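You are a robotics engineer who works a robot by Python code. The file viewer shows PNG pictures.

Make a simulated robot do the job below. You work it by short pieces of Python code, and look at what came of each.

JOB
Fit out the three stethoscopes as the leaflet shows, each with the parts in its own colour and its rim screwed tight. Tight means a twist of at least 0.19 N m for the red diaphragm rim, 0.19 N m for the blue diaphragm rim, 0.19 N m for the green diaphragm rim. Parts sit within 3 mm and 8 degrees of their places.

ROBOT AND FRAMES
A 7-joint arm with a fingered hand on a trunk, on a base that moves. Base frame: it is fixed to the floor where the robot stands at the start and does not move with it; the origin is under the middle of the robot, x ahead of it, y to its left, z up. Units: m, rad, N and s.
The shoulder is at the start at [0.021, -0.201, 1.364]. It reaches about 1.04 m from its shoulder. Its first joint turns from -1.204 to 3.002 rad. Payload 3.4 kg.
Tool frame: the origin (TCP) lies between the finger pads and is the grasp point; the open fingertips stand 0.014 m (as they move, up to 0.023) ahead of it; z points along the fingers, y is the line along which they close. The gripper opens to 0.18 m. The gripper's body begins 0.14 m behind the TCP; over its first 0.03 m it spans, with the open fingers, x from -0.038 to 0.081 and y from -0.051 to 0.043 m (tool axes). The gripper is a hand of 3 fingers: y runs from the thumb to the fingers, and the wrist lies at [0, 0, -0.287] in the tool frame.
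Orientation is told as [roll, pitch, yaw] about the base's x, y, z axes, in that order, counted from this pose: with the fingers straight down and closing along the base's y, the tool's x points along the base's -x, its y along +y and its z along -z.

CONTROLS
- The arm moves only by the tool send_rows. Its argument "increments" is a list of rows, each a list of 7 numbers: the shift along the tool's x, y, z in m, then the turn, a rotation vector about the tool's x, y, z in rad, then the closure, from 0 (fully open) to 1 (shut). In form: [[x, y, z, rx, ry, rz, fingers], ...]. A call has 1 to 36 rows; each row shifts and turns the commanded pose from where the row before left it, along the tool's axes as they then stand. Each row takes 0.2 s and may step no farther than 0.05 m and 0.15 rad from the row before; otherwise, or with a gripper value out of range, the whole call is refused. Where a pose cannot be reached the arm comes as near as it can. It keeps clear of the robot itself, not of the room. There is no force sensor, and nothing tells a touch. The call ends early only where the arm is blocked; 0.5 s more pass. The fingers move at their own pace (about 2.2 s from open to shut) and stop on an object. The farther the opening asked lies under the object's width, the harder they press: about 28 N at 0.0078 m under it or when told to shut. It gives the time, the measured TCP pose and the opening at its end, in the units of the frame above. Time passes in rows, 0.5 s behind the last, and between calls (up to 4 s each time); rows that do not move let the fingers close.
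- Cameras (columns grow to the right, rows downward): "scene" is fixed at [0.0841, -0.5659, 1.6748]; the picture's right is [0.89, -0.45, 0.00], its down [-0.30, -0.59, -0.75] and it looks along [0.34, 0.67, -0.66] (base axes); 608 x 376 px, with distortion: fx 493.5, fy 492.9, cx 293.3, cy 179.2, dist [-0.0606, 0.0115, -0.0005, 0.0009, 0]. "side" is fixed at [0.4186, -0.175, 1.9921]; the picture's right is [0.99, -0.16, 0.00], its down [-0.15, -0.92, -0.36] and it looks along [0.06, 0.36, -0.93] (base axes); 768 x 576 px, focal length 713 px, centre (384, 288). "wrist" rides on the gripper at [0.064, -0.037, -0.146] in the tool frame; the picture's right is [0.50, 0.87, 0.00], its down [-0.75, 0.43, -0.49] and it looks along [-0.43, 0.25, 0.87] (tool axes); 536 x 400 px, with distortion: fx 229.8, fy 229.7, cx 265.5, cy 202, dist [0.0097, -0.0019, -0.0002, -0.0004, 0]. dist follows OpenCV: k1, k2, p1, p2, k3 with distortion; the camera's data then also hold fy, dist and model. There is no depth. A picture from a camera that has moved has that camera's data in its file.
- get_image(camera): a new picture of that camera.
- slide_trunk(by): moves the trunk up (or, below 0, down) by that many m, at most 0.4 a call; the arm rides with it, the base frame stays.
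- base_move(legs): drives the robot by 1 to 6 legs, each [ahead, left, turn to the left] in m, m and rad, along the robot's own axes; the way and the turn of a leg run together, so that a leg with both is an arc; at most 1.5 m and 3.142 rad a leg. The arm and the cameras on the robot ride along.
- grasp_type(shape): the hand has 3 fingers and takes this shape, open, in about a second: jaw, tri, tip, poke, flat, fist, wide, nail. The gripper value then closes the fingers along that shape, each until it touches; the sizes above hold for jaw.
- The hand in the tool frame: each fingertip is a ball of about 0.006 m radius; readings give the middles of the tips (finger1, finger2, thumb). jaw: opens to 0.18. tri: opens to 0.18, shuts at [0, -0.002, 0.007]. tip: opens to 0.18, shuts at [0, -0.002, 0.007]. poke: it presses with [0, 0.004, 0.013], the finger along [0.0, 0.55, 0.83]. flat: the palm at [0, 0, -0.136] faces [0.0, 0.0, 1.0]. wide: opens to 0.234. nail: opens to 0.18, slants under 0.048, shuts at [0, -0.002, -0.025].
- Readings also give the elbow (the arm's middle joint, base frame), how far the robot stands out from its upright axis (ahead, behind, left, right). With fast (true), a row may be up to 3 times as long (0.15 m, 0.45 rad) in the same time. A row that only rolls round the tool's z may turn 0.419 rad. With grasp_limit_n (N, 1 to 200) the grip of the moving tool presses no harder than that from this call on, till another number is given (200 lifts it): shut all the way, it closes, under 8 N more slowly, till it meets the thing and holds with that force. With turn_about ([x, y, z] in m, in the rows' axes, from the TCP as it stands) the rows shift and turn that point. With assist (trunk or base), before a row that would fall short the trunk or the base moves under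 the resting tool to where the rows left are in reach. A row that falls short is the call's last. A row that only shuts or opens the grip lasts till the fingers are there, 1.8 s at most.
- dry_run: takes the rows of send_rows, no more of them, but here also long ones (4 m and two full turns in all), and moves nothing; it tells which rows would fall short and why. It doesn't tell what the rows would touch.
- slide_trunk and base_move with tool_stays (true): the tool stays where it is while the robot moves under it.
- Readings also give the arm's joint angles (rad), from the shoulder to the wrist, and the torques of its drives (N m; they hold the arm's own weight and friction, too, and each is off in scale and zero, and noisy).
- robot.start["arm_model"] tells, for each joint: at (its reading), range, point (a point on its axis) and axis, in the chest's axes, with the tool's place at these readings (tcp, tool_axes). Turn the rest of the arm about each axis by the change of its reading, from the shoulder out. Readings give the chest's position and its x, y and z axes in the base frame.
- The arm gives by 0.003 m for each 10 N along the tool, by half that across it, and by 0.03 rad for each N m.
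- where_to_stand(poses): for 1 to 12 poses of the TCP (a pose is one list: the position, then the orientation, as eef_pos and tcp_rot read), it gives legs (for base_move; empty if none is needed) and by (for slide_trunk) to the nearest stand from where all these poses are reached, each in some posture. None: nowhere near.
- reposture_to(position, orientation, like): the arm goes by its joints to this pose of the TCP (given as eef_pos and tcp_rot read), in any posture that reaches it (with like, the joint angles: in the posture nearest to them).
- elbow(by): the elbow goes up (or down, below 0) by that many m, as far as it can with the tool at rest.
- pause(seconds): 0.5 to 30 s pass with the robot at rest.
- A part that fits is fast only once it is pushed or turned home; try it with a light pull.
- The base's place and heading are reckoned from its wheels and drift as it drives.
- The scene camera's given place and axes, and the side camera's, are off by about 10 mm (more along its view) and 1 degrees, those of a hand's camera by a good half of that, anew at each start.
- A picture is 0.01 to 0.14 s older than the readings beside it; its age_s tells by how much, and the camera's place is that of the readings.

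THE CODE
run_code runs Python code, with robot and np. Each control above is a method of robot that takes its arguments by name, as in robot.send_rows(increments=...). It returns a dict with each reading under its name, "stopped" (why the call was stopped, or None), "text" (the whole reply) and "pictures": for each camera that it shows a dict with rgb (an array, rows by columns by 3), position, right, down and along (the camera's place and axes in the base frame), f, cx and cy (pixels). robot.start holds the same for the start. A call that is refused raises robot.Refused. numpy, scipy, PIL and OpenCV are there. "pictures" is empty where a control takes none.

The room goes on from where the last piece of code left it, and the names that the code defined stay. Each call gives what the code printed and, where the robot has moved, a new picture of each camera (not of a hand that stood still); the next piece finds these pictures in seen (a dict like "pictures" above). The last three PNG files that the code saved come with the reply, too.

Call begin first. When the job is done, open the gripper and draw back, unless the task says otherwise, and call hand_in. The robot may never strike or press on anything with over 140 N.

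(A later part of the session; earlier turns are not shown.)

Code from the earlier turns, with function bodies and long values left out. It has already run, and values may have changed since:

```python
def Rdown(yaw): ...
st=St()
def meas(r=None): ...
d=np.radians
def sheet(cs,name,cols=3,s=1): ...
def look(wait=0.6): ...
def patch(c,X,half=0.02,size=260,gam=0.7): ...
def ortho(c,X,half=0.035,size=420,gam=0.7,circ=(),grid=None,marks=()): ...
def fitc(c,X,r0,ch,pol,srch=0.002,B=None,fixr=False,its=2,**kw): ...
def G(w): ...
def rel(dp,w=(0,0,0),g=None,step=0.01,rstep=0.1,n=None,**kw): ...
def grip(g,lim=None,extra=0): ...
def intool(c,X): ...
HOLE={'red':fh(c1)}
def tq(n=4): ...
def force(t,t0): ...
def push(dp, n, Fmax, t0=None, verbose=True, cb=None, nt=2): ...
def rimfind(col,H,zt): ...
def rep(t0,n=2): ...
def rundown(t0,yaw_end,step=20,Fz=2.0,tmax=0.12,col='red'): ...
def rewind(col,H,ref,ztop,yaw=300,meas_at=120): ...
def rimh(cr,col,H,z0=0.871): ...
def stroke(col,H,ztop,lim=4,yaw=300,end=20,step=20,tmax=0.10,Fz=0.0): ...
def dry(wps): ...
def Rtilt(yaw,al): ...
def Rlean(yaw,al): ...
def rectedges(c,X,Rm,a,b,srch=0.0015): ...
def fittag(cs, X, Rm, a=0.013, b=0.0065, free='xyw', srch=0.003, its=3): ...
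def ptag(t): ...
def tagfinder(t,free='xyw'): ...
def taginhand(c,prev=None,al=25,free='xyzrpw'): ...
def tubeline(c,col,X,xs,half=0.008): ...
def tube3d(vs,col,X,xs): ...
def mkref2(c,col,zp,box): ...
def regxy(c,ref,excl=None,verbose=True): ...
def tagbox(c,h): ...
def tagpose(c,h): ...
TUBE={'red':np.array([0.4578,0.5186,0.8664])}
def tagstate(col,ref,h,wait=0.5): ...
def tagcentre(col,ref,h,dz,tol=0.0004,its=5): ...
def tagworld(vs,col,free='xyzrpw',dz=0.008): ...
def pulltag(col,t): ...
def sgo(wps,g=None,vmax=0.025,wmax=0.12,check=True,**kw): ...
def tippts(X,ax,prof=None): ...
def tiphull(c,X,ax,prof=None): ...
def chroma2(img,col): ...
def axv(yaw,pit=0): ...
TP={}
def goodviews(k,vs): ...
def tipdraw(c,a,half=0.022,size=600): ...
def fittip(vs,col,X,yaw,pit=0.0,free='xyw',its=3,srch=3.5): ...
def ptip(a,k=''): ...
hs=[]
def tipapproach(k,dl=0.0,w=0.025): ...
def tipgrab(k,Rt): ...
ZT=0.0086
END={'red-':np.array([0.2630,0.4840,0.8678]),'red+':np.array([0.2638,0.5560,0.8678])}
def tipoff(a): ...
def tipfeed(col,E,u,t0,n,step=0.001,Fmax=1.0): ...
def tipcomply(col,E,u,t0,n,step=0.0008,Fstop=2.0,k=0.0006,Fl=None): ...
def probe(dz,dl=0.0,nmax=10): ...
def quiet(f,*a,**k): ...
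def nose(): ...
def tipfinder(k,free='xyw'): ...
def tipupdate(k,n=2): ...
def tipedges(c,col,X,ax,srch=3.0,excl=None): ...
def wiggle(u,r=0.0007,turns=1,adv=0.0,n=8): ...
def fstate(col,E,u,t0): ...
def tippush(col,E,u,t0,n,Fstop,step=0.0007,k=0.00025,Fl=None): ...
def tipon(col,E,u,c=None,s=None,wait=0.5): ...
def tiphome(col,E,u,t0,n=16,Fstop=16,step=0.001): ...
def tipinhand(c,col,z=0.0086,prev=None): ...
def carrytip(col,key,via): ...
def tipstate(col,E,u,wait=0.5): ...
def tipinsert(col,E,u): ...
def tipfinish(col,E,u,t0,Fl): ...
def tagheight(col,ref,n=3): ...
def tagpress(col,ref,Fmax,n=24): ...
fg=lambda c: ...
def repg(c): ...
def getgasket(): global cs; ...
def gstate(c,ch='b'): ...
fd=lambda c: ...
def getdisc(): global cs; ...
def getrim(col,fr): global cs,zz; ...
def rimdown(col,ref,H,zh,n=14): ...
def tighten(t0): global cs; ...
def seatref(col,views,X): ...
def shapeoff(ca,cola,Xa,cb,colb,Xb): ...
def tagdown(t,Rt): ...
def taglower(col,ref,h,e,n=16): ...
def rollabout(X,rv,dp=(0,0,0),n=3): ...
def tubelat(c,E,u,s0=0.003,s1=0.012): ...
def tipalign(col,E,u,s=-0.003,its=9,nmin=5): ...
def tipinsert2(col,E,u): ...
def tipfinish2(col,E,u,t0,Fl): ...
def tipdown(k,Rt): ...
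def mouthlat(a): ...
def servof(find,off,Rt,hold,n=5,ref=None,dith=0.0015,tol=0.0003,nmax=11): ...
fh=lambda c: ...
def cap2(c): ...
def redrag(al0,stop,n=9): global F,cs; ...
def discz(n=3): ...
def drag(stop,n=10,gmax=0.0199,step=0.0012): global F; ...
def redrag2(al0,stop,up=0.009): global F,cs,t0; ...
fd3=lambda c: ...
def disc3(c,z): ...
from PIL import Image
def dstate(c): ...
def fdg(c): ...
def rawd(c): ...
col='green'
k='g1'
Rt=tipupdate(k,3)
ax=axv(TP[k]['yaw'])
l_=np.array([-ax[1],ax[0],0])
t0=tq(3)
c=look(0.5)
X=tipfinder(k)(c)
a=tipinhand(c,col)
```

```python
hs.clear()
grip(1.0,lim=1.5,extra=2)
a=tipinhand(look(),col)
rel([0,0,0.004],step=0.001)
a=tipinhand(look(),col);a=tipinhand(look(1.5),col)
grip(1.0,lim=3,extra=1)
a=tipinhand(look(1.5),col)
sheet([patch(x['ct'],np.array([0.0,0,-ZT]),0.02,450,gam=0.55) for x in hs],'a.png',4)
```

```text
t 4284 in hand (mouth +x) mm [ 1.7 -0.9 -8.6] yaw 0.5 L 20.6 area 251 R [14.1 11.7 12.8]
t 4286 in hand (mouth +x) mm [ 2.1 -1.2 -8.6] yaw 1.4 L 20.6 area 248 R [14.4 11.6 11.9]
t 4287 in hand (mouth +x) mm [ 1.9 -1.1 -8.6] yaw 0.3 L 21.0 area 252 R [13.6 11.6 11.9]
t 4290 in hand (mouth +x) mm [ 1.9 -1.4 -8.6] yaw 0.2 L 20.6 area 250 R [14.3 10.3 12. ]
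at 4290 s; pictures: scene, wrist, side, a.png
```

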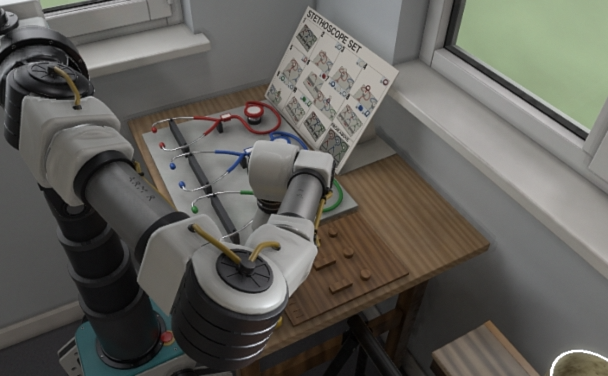

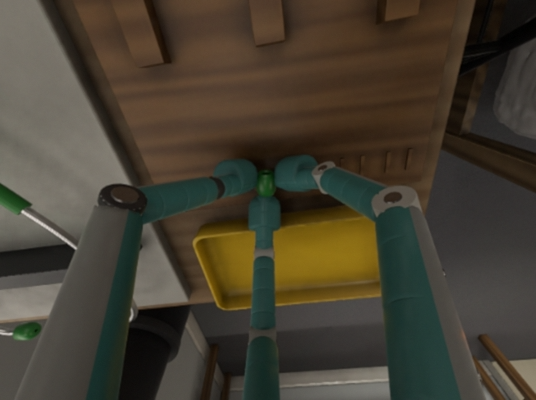

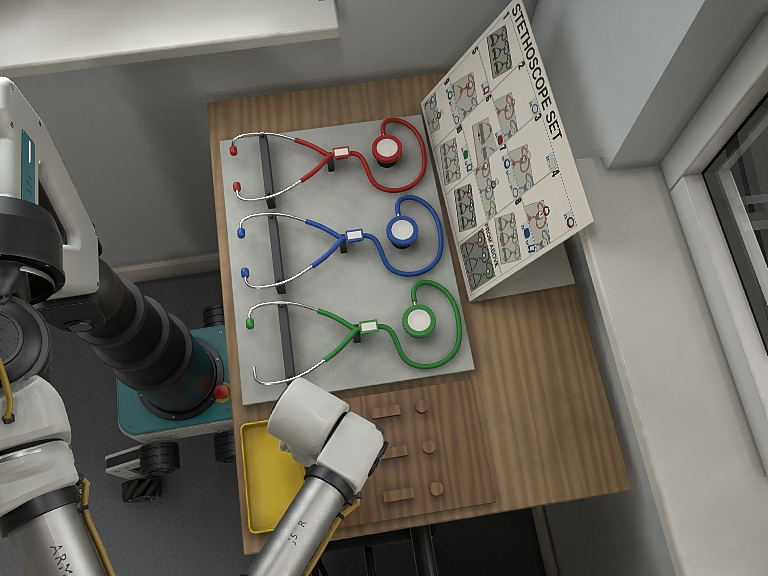

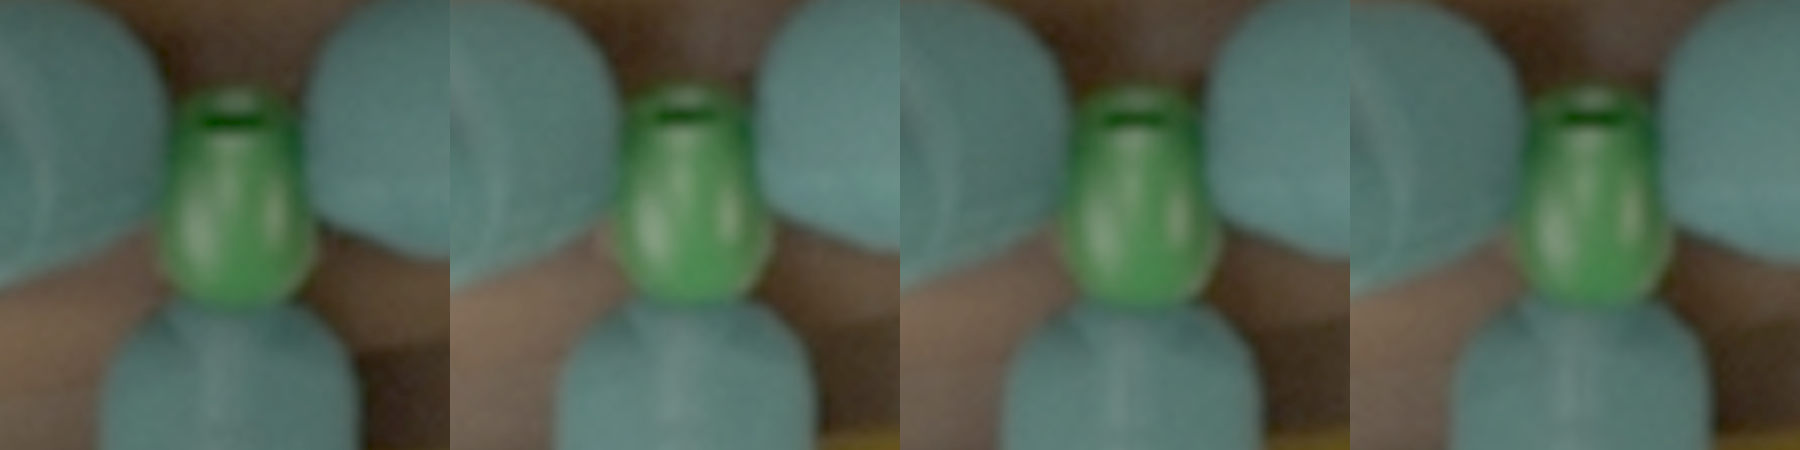

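```python
E,u=carrytip('green','green-',[([0.35,0.06,0.915],115),([0.31,0.13,0.915],85),([0.265,0.165,0.915],61)])
```

```text
t 4292 in hand (mouth +x) mm [ 1.7 -1.1 -8.6] yaw 0.5 L 19.8 area 233 R [14.3 11.  12. ]
t 4294 in hand (mouth +x) mm [ 1.5 -1.1 -8.6] yaw 0.2 L 19.8 area 229 R [14.3 11.  12. ]
t 4297 in hand (mouth +x) mm [ 1.8 -1.2 -8.6] yaw 1.9 L 20.4 area 225 R [14.3 11.  12. ]
t 4300 in hand (mouth +x) mm [ 2.  -1.2 -8.6] yaw 1.1 L 19.6 area 220 R [14.3 10.4 12. ]
t 4303 in hand (mouth +x) mm [ 2.  -1.4 -8.6] yaw -0.4 L 20.0 area 220 R [14.3 10.4 12. ]
   mouth past end -7.0 lat 0.0 (tube -0.8) dz -1.5 mm
   est [-7.   0.  -1.5]
t 4304 in hand (mouth +x) mm [ 1.9 -1.3 -8.6] yaw 0.3 L 19.8 area 221 R [14.3 10.4 12. ]
   mouth past end -5.5 lat 0.5 (tube -0.1) dz 0.3 mm
   est [-5.7  0.3  0.1]
t 4305 in hand (mouth +x) mm [ 1.9 -1.3 -8.6] yaw 0.5 L 19.8 area 222 R [14.3 10.4 12. ]
   mouth past end -4.0 lat 0.1 (tube -0.4) dz -0.5 mm
   est [-4.3  0.  -0.2]
t 4306 in hand (mouth +x) mm [ 1.9 -1.3 -8.6] yaw 0.2 L 19.8 area 221 R [14.3 10.4 12. ]
   mouth past end -7.5 lat 0.0 (tube 0.4) dz -0.5 mm
   est [-6.4  0.1 -0.1]
t 4308 in hand (mouth +x) mm [ 1.8 -1.3 -8.6] yaw -0.2 L 19.6 area 220 R [14.3 10.4 12. ]
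   mouth past end -4.0 lat 0.0 (tube 0.1) dz 0.0 mm
   est [-4.4 -0.   0. ]
at 4308 s; pictures: scene, wrist, side, a.png
```

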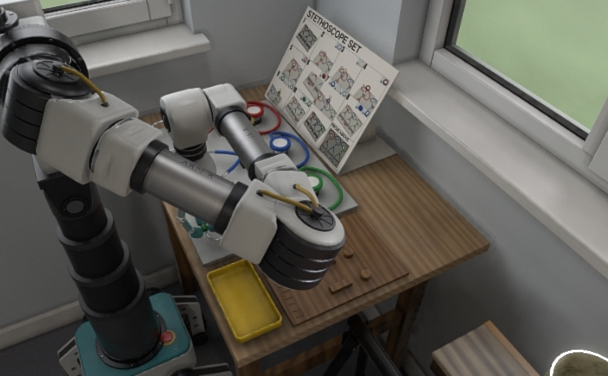

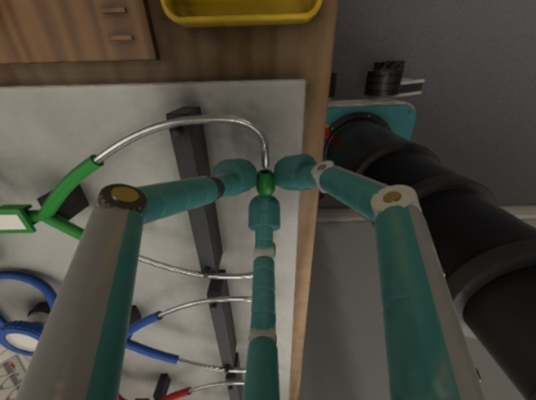

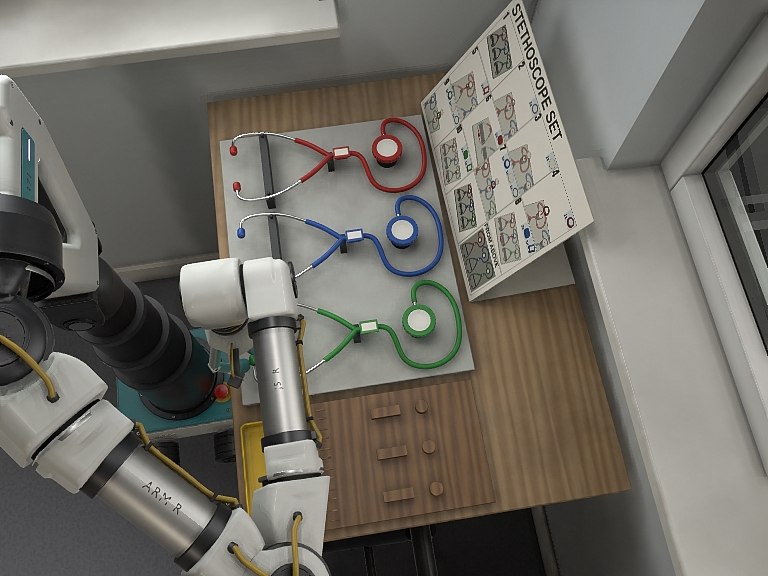

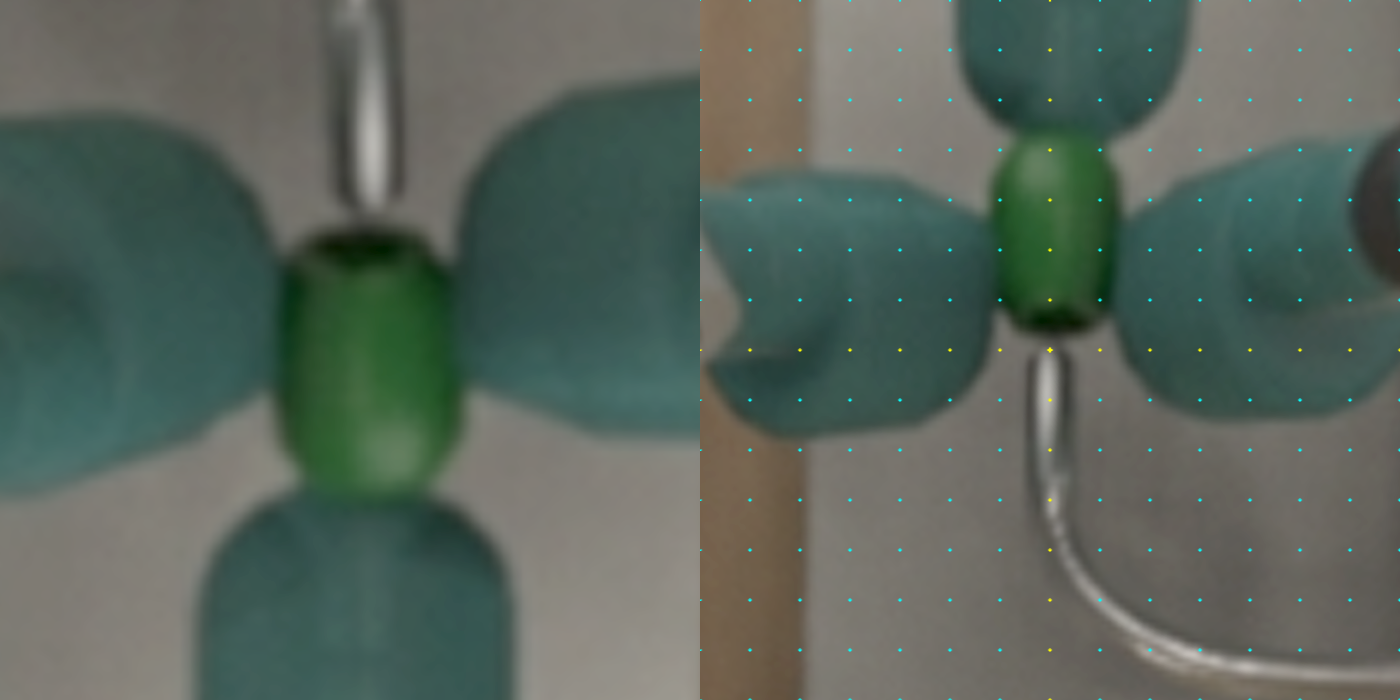

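```python
rel(u*0.001+np.array([0,0,-0.0004]));tipstate(col,E,u)
e,Fl,t0=tipinsert2(col,E,u)
```

```text
t 4309 in hand (mouth +x) mm [ 1.9 -1.3 -8.6] yaw 0.2 L 19.8 area 222 R [14.3 10.4 12. ]
   mouth past end -3.5 lat 0.1 (tube 0.0) dz 0.0 mm
F along,left,up [-0.2  0.   0.3]
t 4313 in hand (mouth +x) mm [ 1.9 -1.  -8.6] yaw 0.3 L 19.8 area 222 R [14.3 11.5 12. ]
   mouth past end -2.6 lat 0.2 (tube -0.5) dz 1.4 mm
F along,left,up [-0.9  0.   0. ]
t 4314 in hand (mouth +x) mm [ 1.1 -1.2 -8.6] yaw -0.4 L 19.4 area 219 R [14.3 11.5 12. ]
   mouth past end -1.4 lat 0.2 (tube 0.5) dz 1.0 mm
F along,left,up [-2.4 -0.1 -0.1]
t 4317 in hand (mouth +x) mm [ 1.5 -1.5 -8.6] yaw 0.1 L 18.6 area 207 R [14.3  9.4 11.6]
   mouth past end -0.2 lat -0.1 (tube -0.5) dz 1.1 mm
F along,left,up [-1.9  0.  -1.4]
t 4318 in hand (mouth +x) mm [ 1.4 -1.5 -8.6] yaw -0.6 L 18.8 area 204 R [14.3 10.3 11.6]
   mouth past end -0.1 lat -0.2 (tube -0.4) dz 0.9 mm
F along,left,up [-3.2  0.7 -0.6]
t 4320 in hand (mouth +x) mm [ 1.  -1.3 -8.6] yaw -0.5 L 18.8 area 208 R [13.3 10.3 11.6]
   mouth past end 0.6 lat 0.0 (tube -0.4) dz -0.6 mm
F along,left,up [-3.3  0.6 -0.3]
t 4321 in hand (mouth +x) mm [ 0.9 -1.4 -8.6] yaw 0.5 L 19.0 area 209 R [13.3 11.3 11.6]
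   mouth past end 1.0 lat 0.0 (tube -0.4) dz -0.8 mm
F along,left,up [-3.1 -0.1 -0.1]
t 4322 in hand (mouth +x) mm [ 0.6 -1.5 -8.6] yaw -0.4 L 18.8 area 205 R [13.3 11.3 11.6]
   mouth past end 1.4 lat -0.0 (tube 0.3) dz 0.3 mm
F along,left,up [-4.2  0.6 -0.2]
t 4324 in hand (mouth +x) mm [ 0.5 -1.4 -8.6] yaw -0.3 L 18.6 area 205 R [13.3 11.3 11.6]
   mouth past end 1.7 lat -0.1 (tube 0.3) dz 0.3 mm
at 4324 s; pictures: scene, wrist, side, a.png
```

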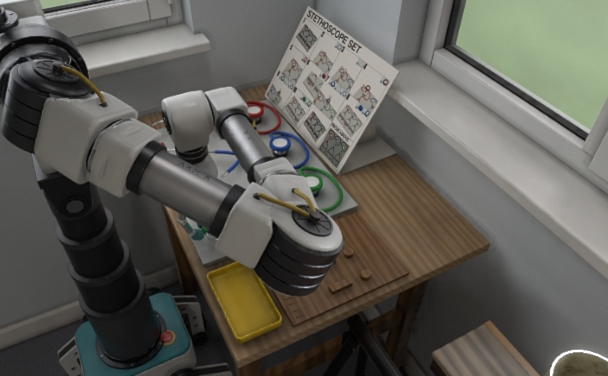

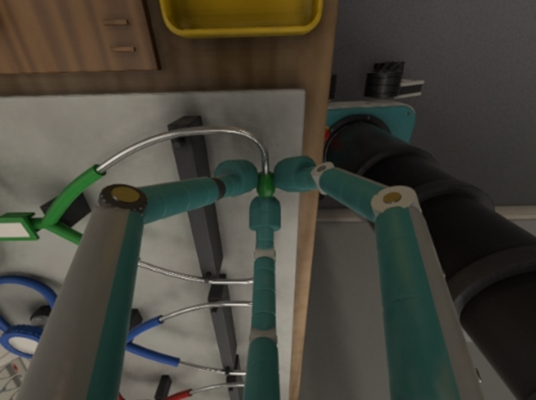

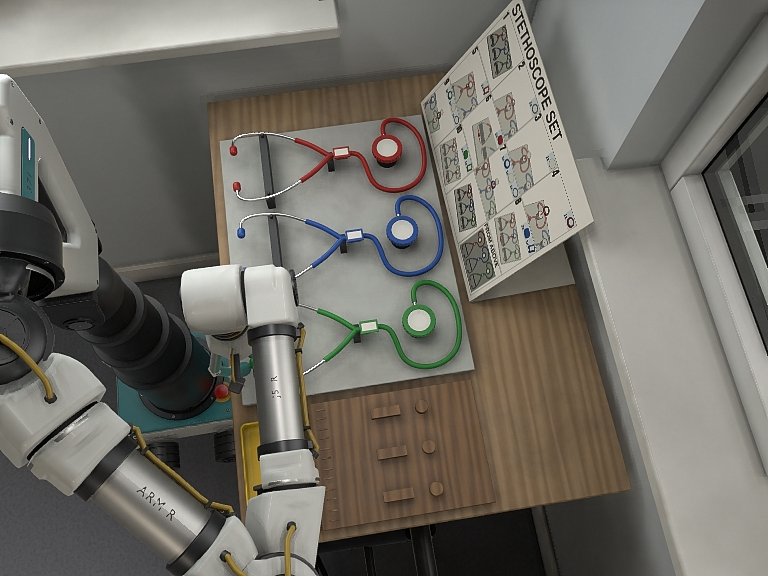

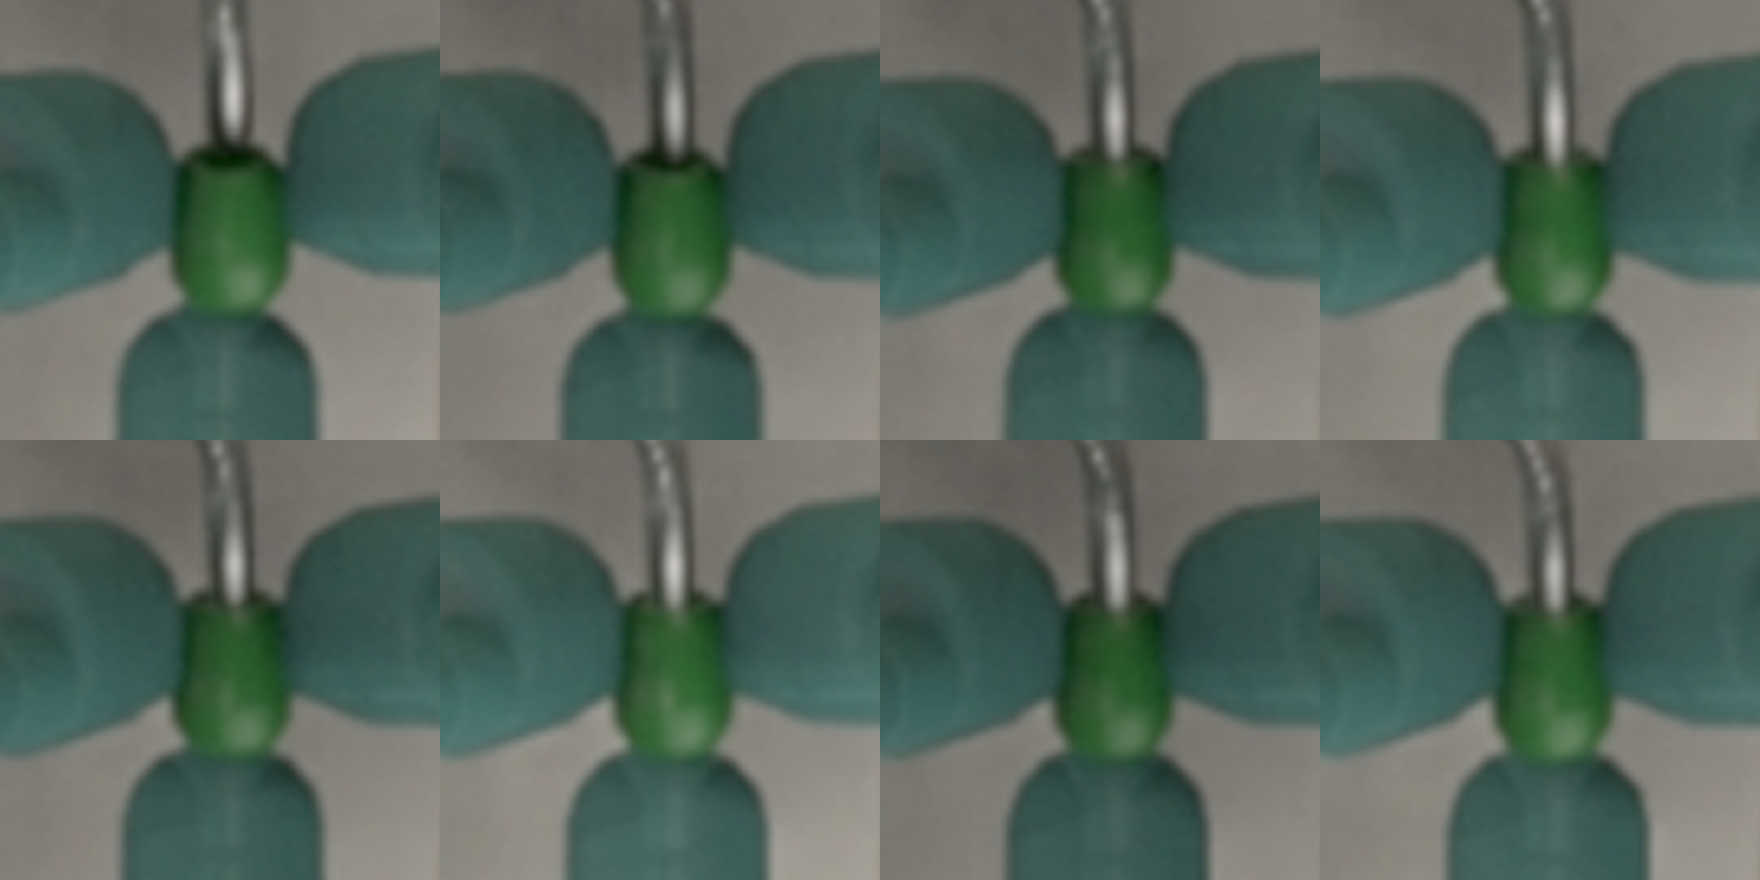

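```python
tipfinish2(col,E,u,t0,Fl)
```

```text
F along,left,up [-4.9 -0.3 -0.2]
t 4326 in hand (mouth +x) mm [ 0.4 -1.7 -8.6] yaw -1.4 L 18.8 area 204 R [13.3 11.4 11.6]
   mouth past end 2.4 lat -0.1 (tube -0.7) dz -1.0 mm
F along,left,up [-6.   1.3 -0.2]
t 4328 in hand (mouth +x) mm [ 0.3 -1.6 -8.6] yaw -0.8 L 18.6 area 203 R [13.3 11.4 11.6]
   mouth past end 2.1 lat -0.3 (tube -0.7) dz -0.7 mm
F along,left,up [-5.9  1.  -0.5]
t 4329 in hand (mouth +x) mm [ 0.5 -1.2 -8.6] yaw -1.2 L 18.6 area 204 R [13.3 10.5 11.6]
   mouth past end 2.4 lat -0.1 (tube -0.7) dz -0.7 mm
F along,left,up [-6.9  0.5 -0.4]
t 4330 in hand (mouth +x) mm [ 0.3 -1.3 -8.6] yaw -0.6 L 18.6 area 203 R [13.3 10.9 11.6]
   mouth past end 2.2 lat -0.1 (tube -0.7) dz -0.6 mm
   tip centre vs tube end: along -5.4 lat -0.2 | rear finger along -20.5 lat 1.8 dz -0.3 | res 0.29 n 56 R [17.7 17.2 18.2]
dz -0.00018126799306950048 lat -0.0011409615384615128
   tip centre vs tube end: along -5.3 lat -0.7 | rear finger along -20.3 lat 1.0 dz -0.5 | res 0.30 n 58 R [17.7 17.2 18.2]
F [-0.1 -0.1  0.2]   tip centre vs tube end: along -5.6 lat -0.6 | rear finger along -19.8 lat 1.2 dz -0.5 | res 0.33 n 59 R [17.7 17.2 18.2]
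F [-0. -0. -0.]   tip centre vs tube end: along -4.8 lat -0.7 | rear finger along -18.3 lat 0.9 dz -0.7 | res 0.25 n 59 R [17.7 17.2 18.2]
F [-0.1  0.   0.2]   tip centre vs tube end: along -4.2 lat -0.7 | rear finger along -17.7 lat 1.0 dz -1.5 | res 0.26 n 52 R [17.7 17.2 18.2]
F [-0.2 -0.  -0.3]   tip centre vs tube end: along -4.6 lat -0.6 | rear finger along -16.7 lat 1.1 dz -0.1 | res 0.28 n 54 R [17.7 17.2 18.2]
F [ 0.  -0.  -0.4]   tip centre vs tube end: along -5.5 lat 0.4 | rear finger along -16.0 lat 0.4 dz -0.4 | res 0.27 n 52 R [17.7 17.2 18.2]
F [-0.2  0.1  0.3]   tip centre vs tube end: along -4.9 lat -0.4 | rear finger along -14.1 lat 0.1 dz 0.4 | res 0.15 n 48 R [17.7 17.2 18.2]
F [-0.3  0.1  0.5]   tip centre vs tube end: along -5.0 lat -0.2 | rear finger along -14.2 lat 0.3 dz -0.0 | res 0.14 n 47 R [17.7 17.6 18.2]
F [-0.5 -0.   0.7]   tip centre vs tube end: along -4.5 lat -1.0 | rear finger along -14.7 lat 0.4 dz -1.4 | res 0.16 n 46 R [17.7 18.7 18.2]
F [-1.8  0.   0.8]   tip centre vs tube end: along -5.1 lat 1.0 | rear finger along -13.2 lat 0.4 dz -1.1 | res 0.17 n 45 R [17.7 18.1 18.2]
F [-2.7 -0.   0.8]   tip centre vs tube end: along -5.2 lat 0.9 | rear finger along -13.0 lat 0.6 dz -1.0 | res 0.20 n 46 R [17.7 18.3 18.2]
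F [-4.2  0.4  1. ]   tip centre vs tube end: along -4.3 lat -0.5 | rear finger along -12.8 lat 0.2 dz -1.1 | res 0.14 n 44 R [17.7 18.5 18.2]
F [-5.4 -0.   0.3]   tip centre vs tube end: along -4.9 lat -0.8 | rear finger along -10.9 lat 0.7 dz 0.4 | res 0.24 n 44 R [17.7 17.9 18.2]
F [-7.2  0.3  1. ]   tip centre vs tube end: along -3.9 lat 0.0 | rear finger along -11.9 lat 0.9 dz -0.7 | res 0.26 n 43 R [17.7 18.4 18.2]
F [-9.   0.4  1.1]   tip centre vs tube end: along -3.7 lat 0.2 | rear finger along -11.4 lat 0.2 dz -1.0 | res 0.14 n 44 R [17.7 18.3 18.2]
F [-9.1  0.2  0.3]   tip centre vs tube end: along -0.1 lat 0.3 | rear finger along -11.6 lat 0.9 dz 0.3 | res 0.24 n 45 R [17.7 15.8 18.2]
F [-6.7  0.   0.4]   tip centre vs tube end: along 1.9 lat -0.7 | rear finger along -12.9 lat 0.7 dz -1.0 | res 0.16 n 43 R [17.7 17.3 18.2]
F [-6.6  0.1  0.7]   tip centre vs tube end: along 1.4 lat 0.3 | rear finger along -12.5 lat 0.7 dz -0.7 | res 0.16 n 44 R [17.7 18.5 18.2]
F [-7.2  0.3  0.6]   tip centre vs tube end: along 1.0 lat -0.4 | rear finger along -11.4 lat 0.5 dz -0.4 | res 0.17 n 43 R [17.7 17.9 18.2]
F [-8.6  0.6  0.9]   tip centre vs tube end: along 1.7 lat -0.1 | rear finger along -12.2 lat 0.3 dz -0.2 | res 0.15 n 44 R [17.7 19.4 18.2]
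F [-10.    0.7   0.7]   tip centre vs tube end: along 1.7 lat -0.2 | rear finger along -12.1 lat 0.2 dz 0.1 | res 0.11 n 43 R [17.7 19.4 18.2]
F [-11.9   0.9   1.2]   tip centre vs tube end: along 0.6 lat 0.4 | rear finger along -10.9 lat -0.2 dz 1.4 | res 0.21 n 44 R [17.7 18.8 18.2]
F [-13.5   0.9   1.8]   tip centre vs tube end: along 0.7 lat 0.4 | rear finger along -11.4 lat 0.1 dz 1.1 | res 0.21 n 43 R [17.7 19.3 18.2]
   tip centre vs tube end: along 2.1 lat 0.3 | rear finger along -20.2 lat 0.8 dz 28.0 | res 0.16 n 58 R [20.7 20.6 21.9]
at 4379 s; pictures: scene, wrist, side, a.png
```

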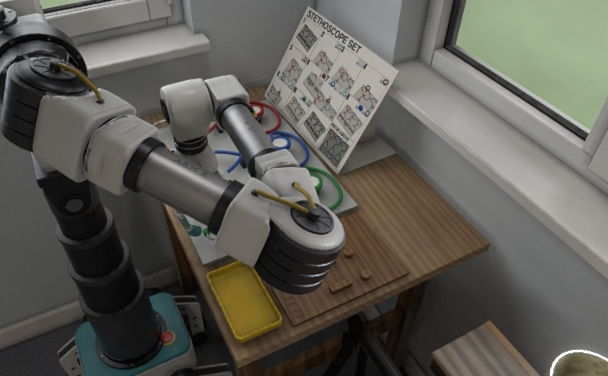

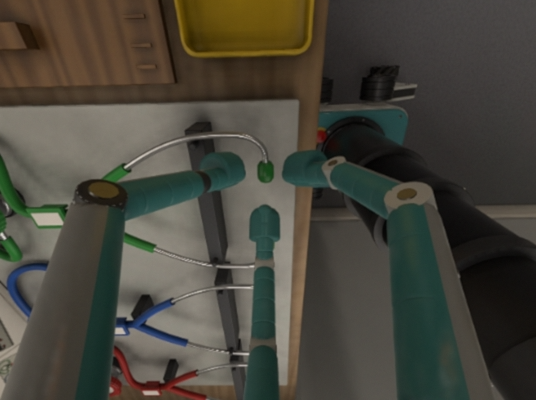

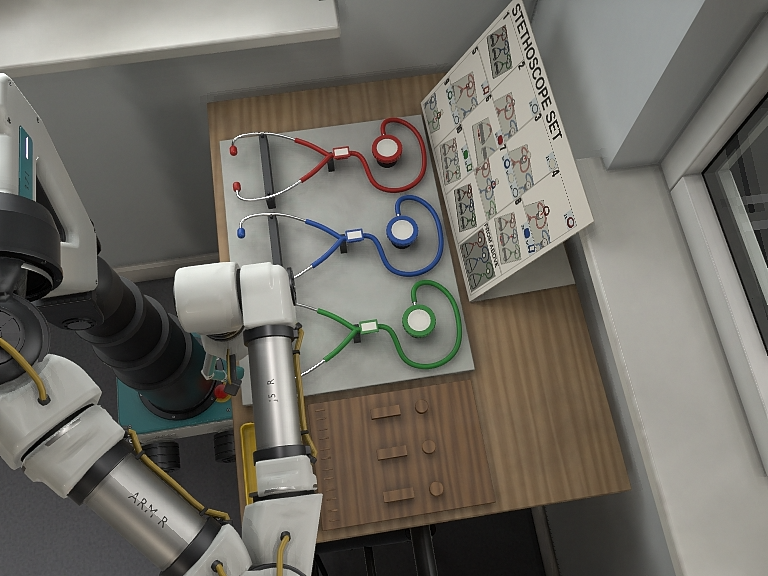

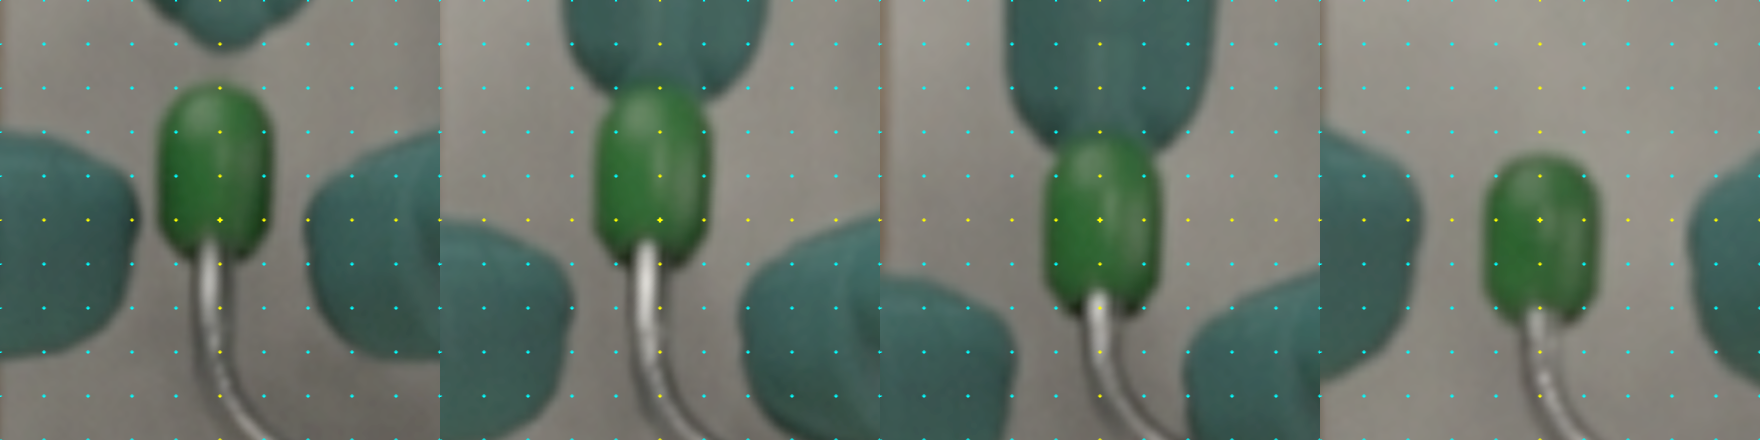

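```python
p,R=meas()
sgo([(np.r_[p[:2],0.925],R)],vmax=0.02)
grip(G(0.10),lim=5,extra=1)
FV={}
for cn,y in (('green',0.1843),('blue',0.3525),('red',0.52)):
    sgo([(np.array([0.272,y,0.92]),Rdown(d(120)))],vmax=0.03,wmax=0.14);c=look(0.6);FV[cn,'t']=c
    for key,sg in ((cn+'-',-1),(cn+'+',1)):
        u_=axv(d(89.4 if sg>0 else 269.4));b=fittip([c],cn,END[key]+u_*0.0015,np.arctan2(u_[1],u_[0]),free='xyw',srch=4)
        print(key,None if b is None else 'along %.1f lat %.1f yaw off %.1f res %.2f n %d'%((b['X']-END[key])@u_*1e3,(b['X']-END[key])@np.array([-u_[1],u_[0],0])*1e3,(np.degrees(b['yaw']-np.arctan2(u_[1],u_[0]))+180)%360-180,b['res'],b['n']))
for cn in ('red','blue','green'):
    sgo([(np.array([0.49,TUBE[cn][1],0.92]),Rdown(d(120)))],vmax=0.03,wmax=0.14);c=look(0.6);FV[cn,'c']=c
    try: tagworld([c],cn,free='xyrpw',dz=0.0087)
    except Exception as ex: print('tag',ex)
    a=fitc(c,np.r_[HOLE[cn][:2],0.871],0.019,cn,1,0.003);print(cn,'rim-hole',a and ((a[0]-HOLE[cn])*1e3).round(1),a and round(a[1],5))
sheet([ortho(FV[cn,'t'],(END[cn+'-']+END[cn+'+'])/2,0.065,560) for cn in ('red','blue','green')]+[ortho(FV[cn,'c'],[0.50,TUBE[cn][1],0.872],0.08,560) for cn in ('red','blue','green')],'a.png',3)
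```

```text
green- along 1.0 lat 0.8 yaw off 1.9 res 0.22 n 64
green+ along 2.3 lat -0.5 yaw off 2.6 res 0.17 n 64
blue- along 1.8 lat 0.2 yaw off 3.6 res 0.22 n 64
blue+ along 1.5 lat -0.0 yaw off -0.6 res 0.17 n 64
red- along 1.4 lat -0.5 yaw off 4.0 res 0.22 n 64
red+ along 2.0 lat 0.5 yaw off 1.0 res 0.15 n 64
tag-seat mm [-1.3  0.   8.7] rot [-1.1  0.7  0.1] res 0.00 88
red rim-hole [-0.2 -0.2  5.4] 0.01931
tag-seat mm [-1.   1.4  8.7] rot [0.4 1.8 0.5] res 0.00 88
blue rim-hole [-0.   1.3  5.4] 0.01921
tag-seat mm [-0.7  0.1  8.7] rot [-1.1  0.6  0.4] res 0.00 88
green rim-hole [0.4 0.3 5.4] 0.01928
at 4403 s; pictures: scene, wrist, side, a.png
```

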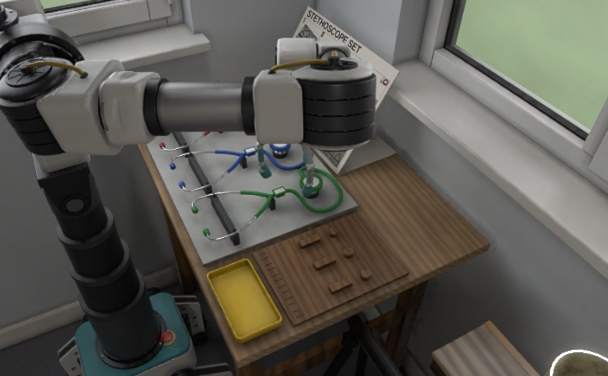

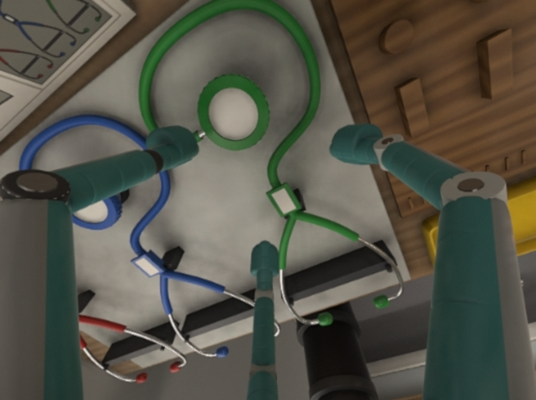

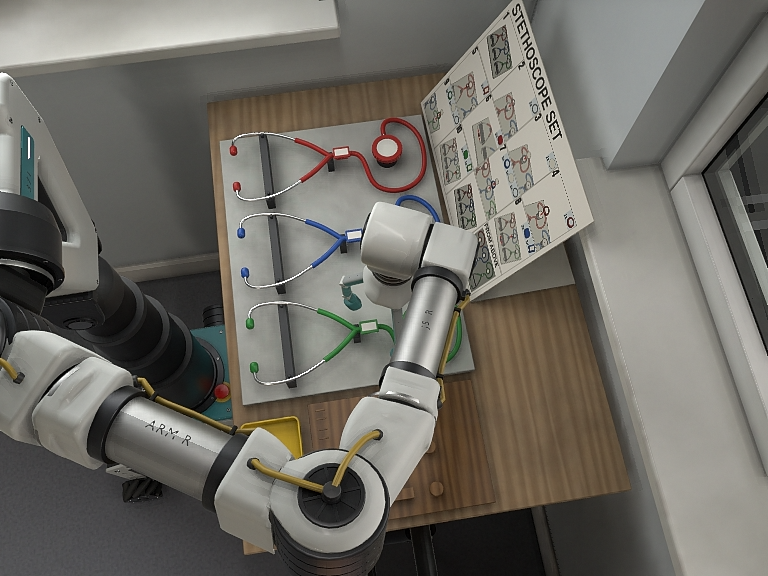

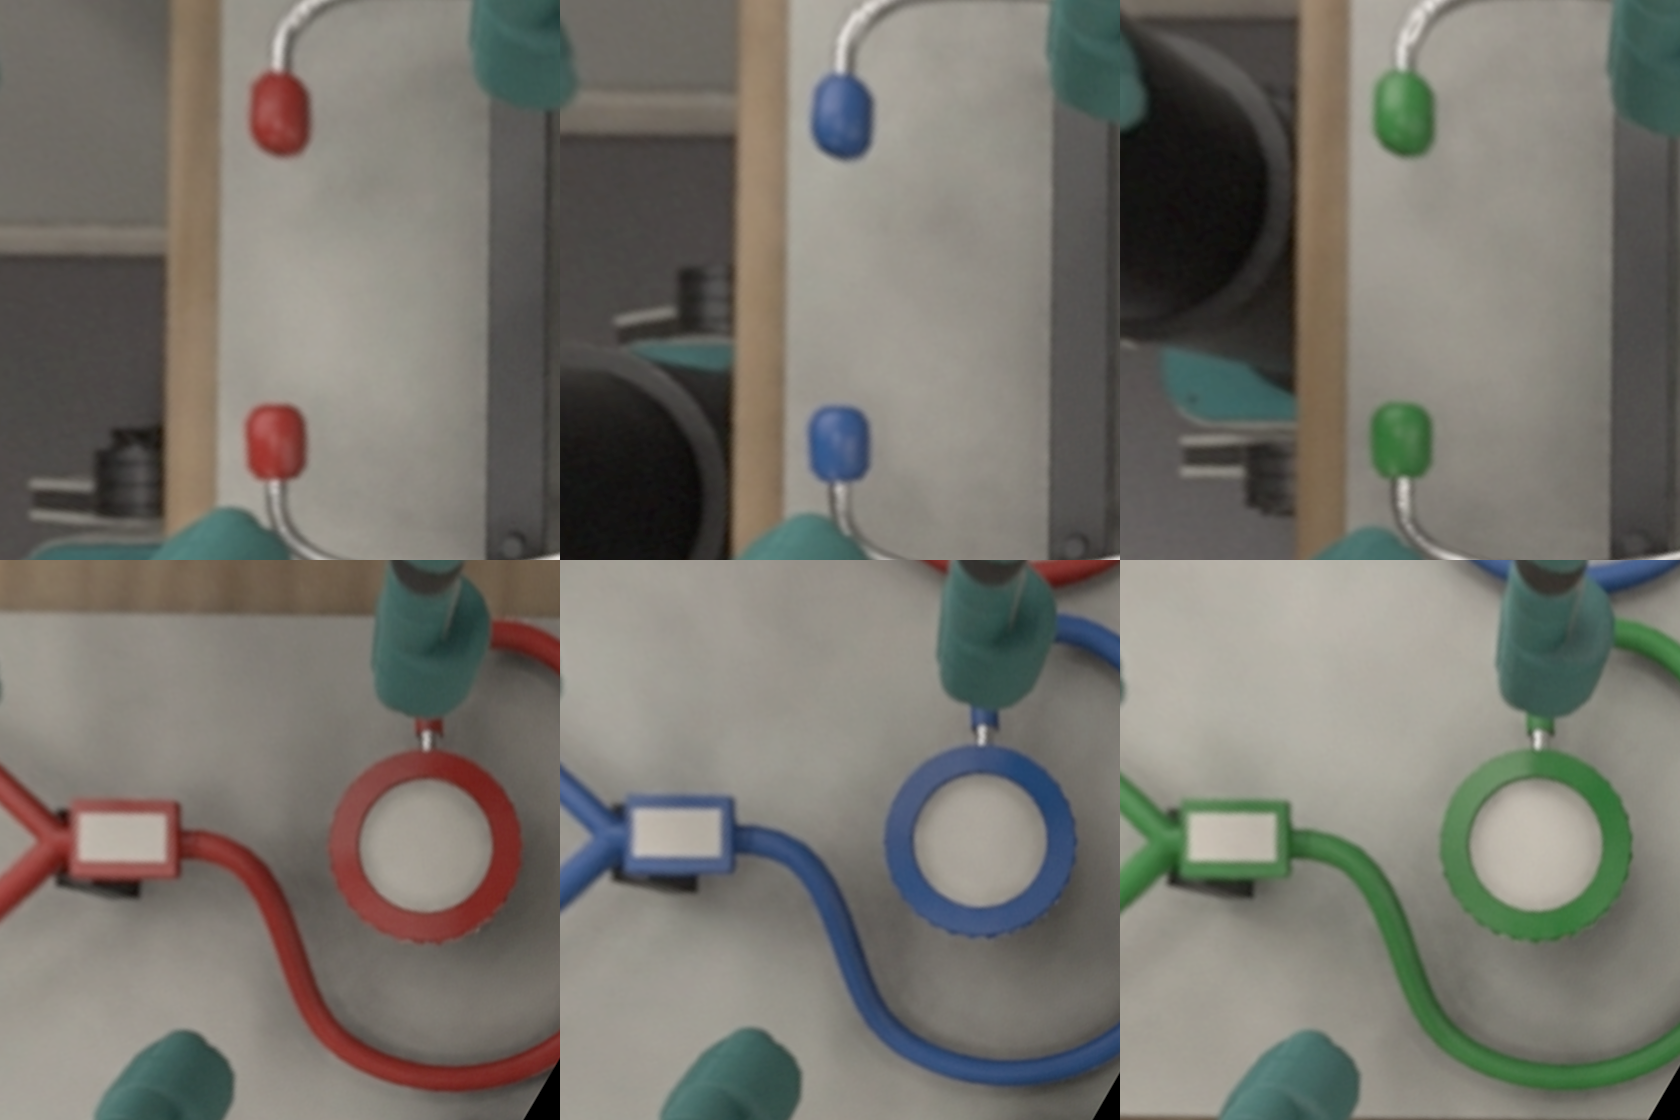

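```python
sgo([(np.array([0.47,0.17,1.0]),Rdown(d(120))),(np.array([0.42,-0.04,1.03]),Rdown(d(120)))],vmax=0.03,wmax=0.12)
grip(0.0,lim=200,extra=2)
robot.pause(seconds=3)
r=robot.get_image(camera='side');im=r['pictures']['side']['rgb']
Image.fromarray(im[0:420,200:620]).resize((1260,1260),Image.LANCZOS).save('a.png')
print(meas()[0],st.r['gripper_width'])
```

```text
[ 0.422  -0.0401  1.03  ] 0.1801
at 4411 s; pictures: scene, wrist, side, a.png
```

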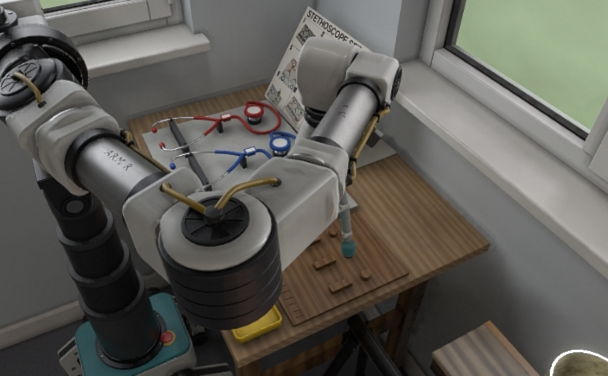

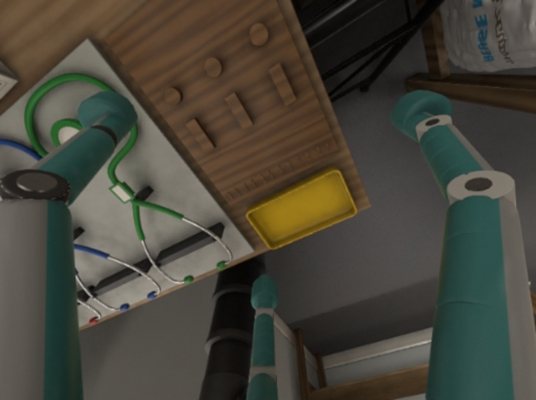

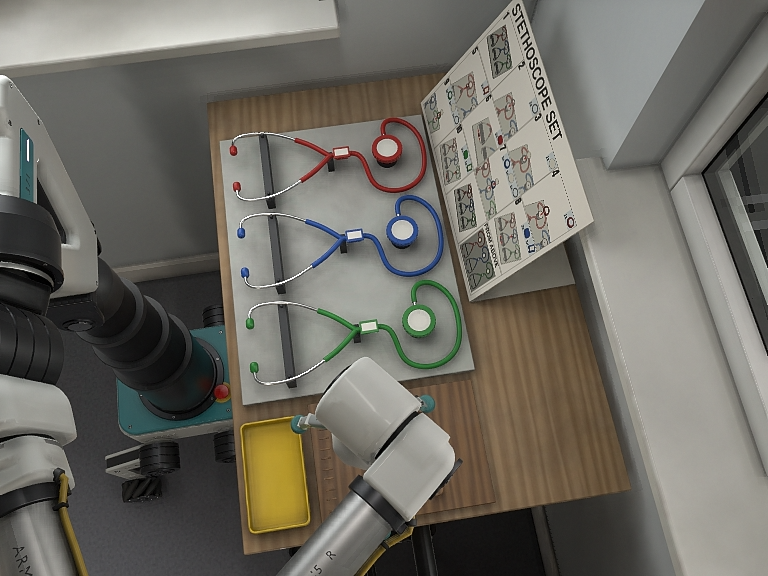

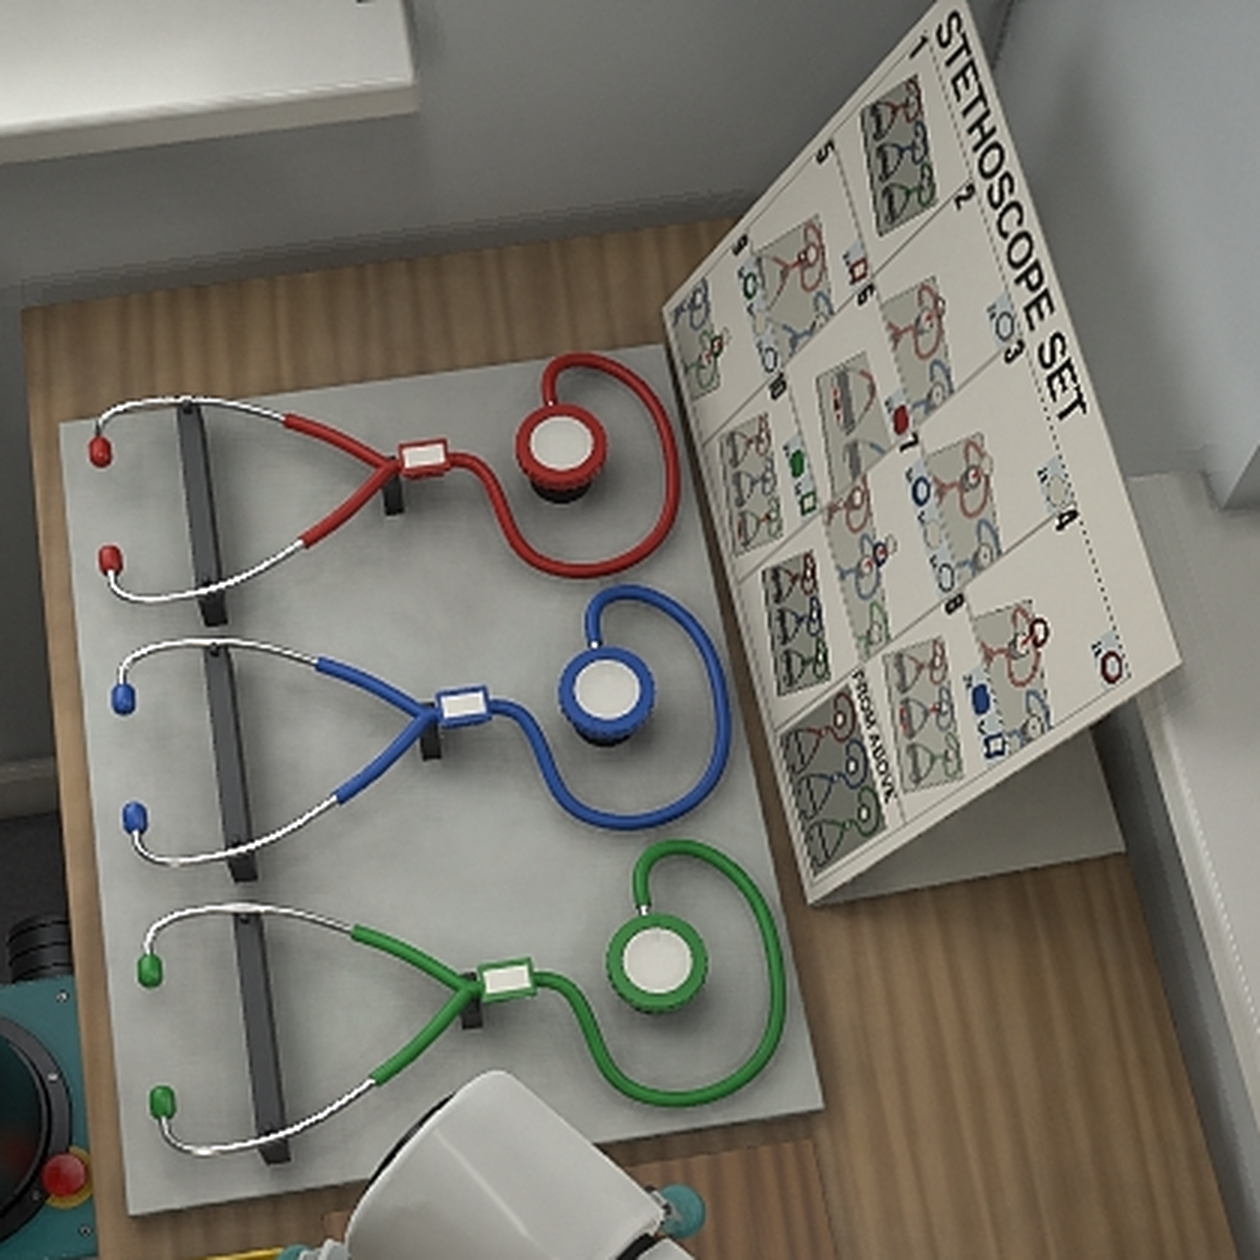

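Request:
hand_in()

```text
Handed in.
```

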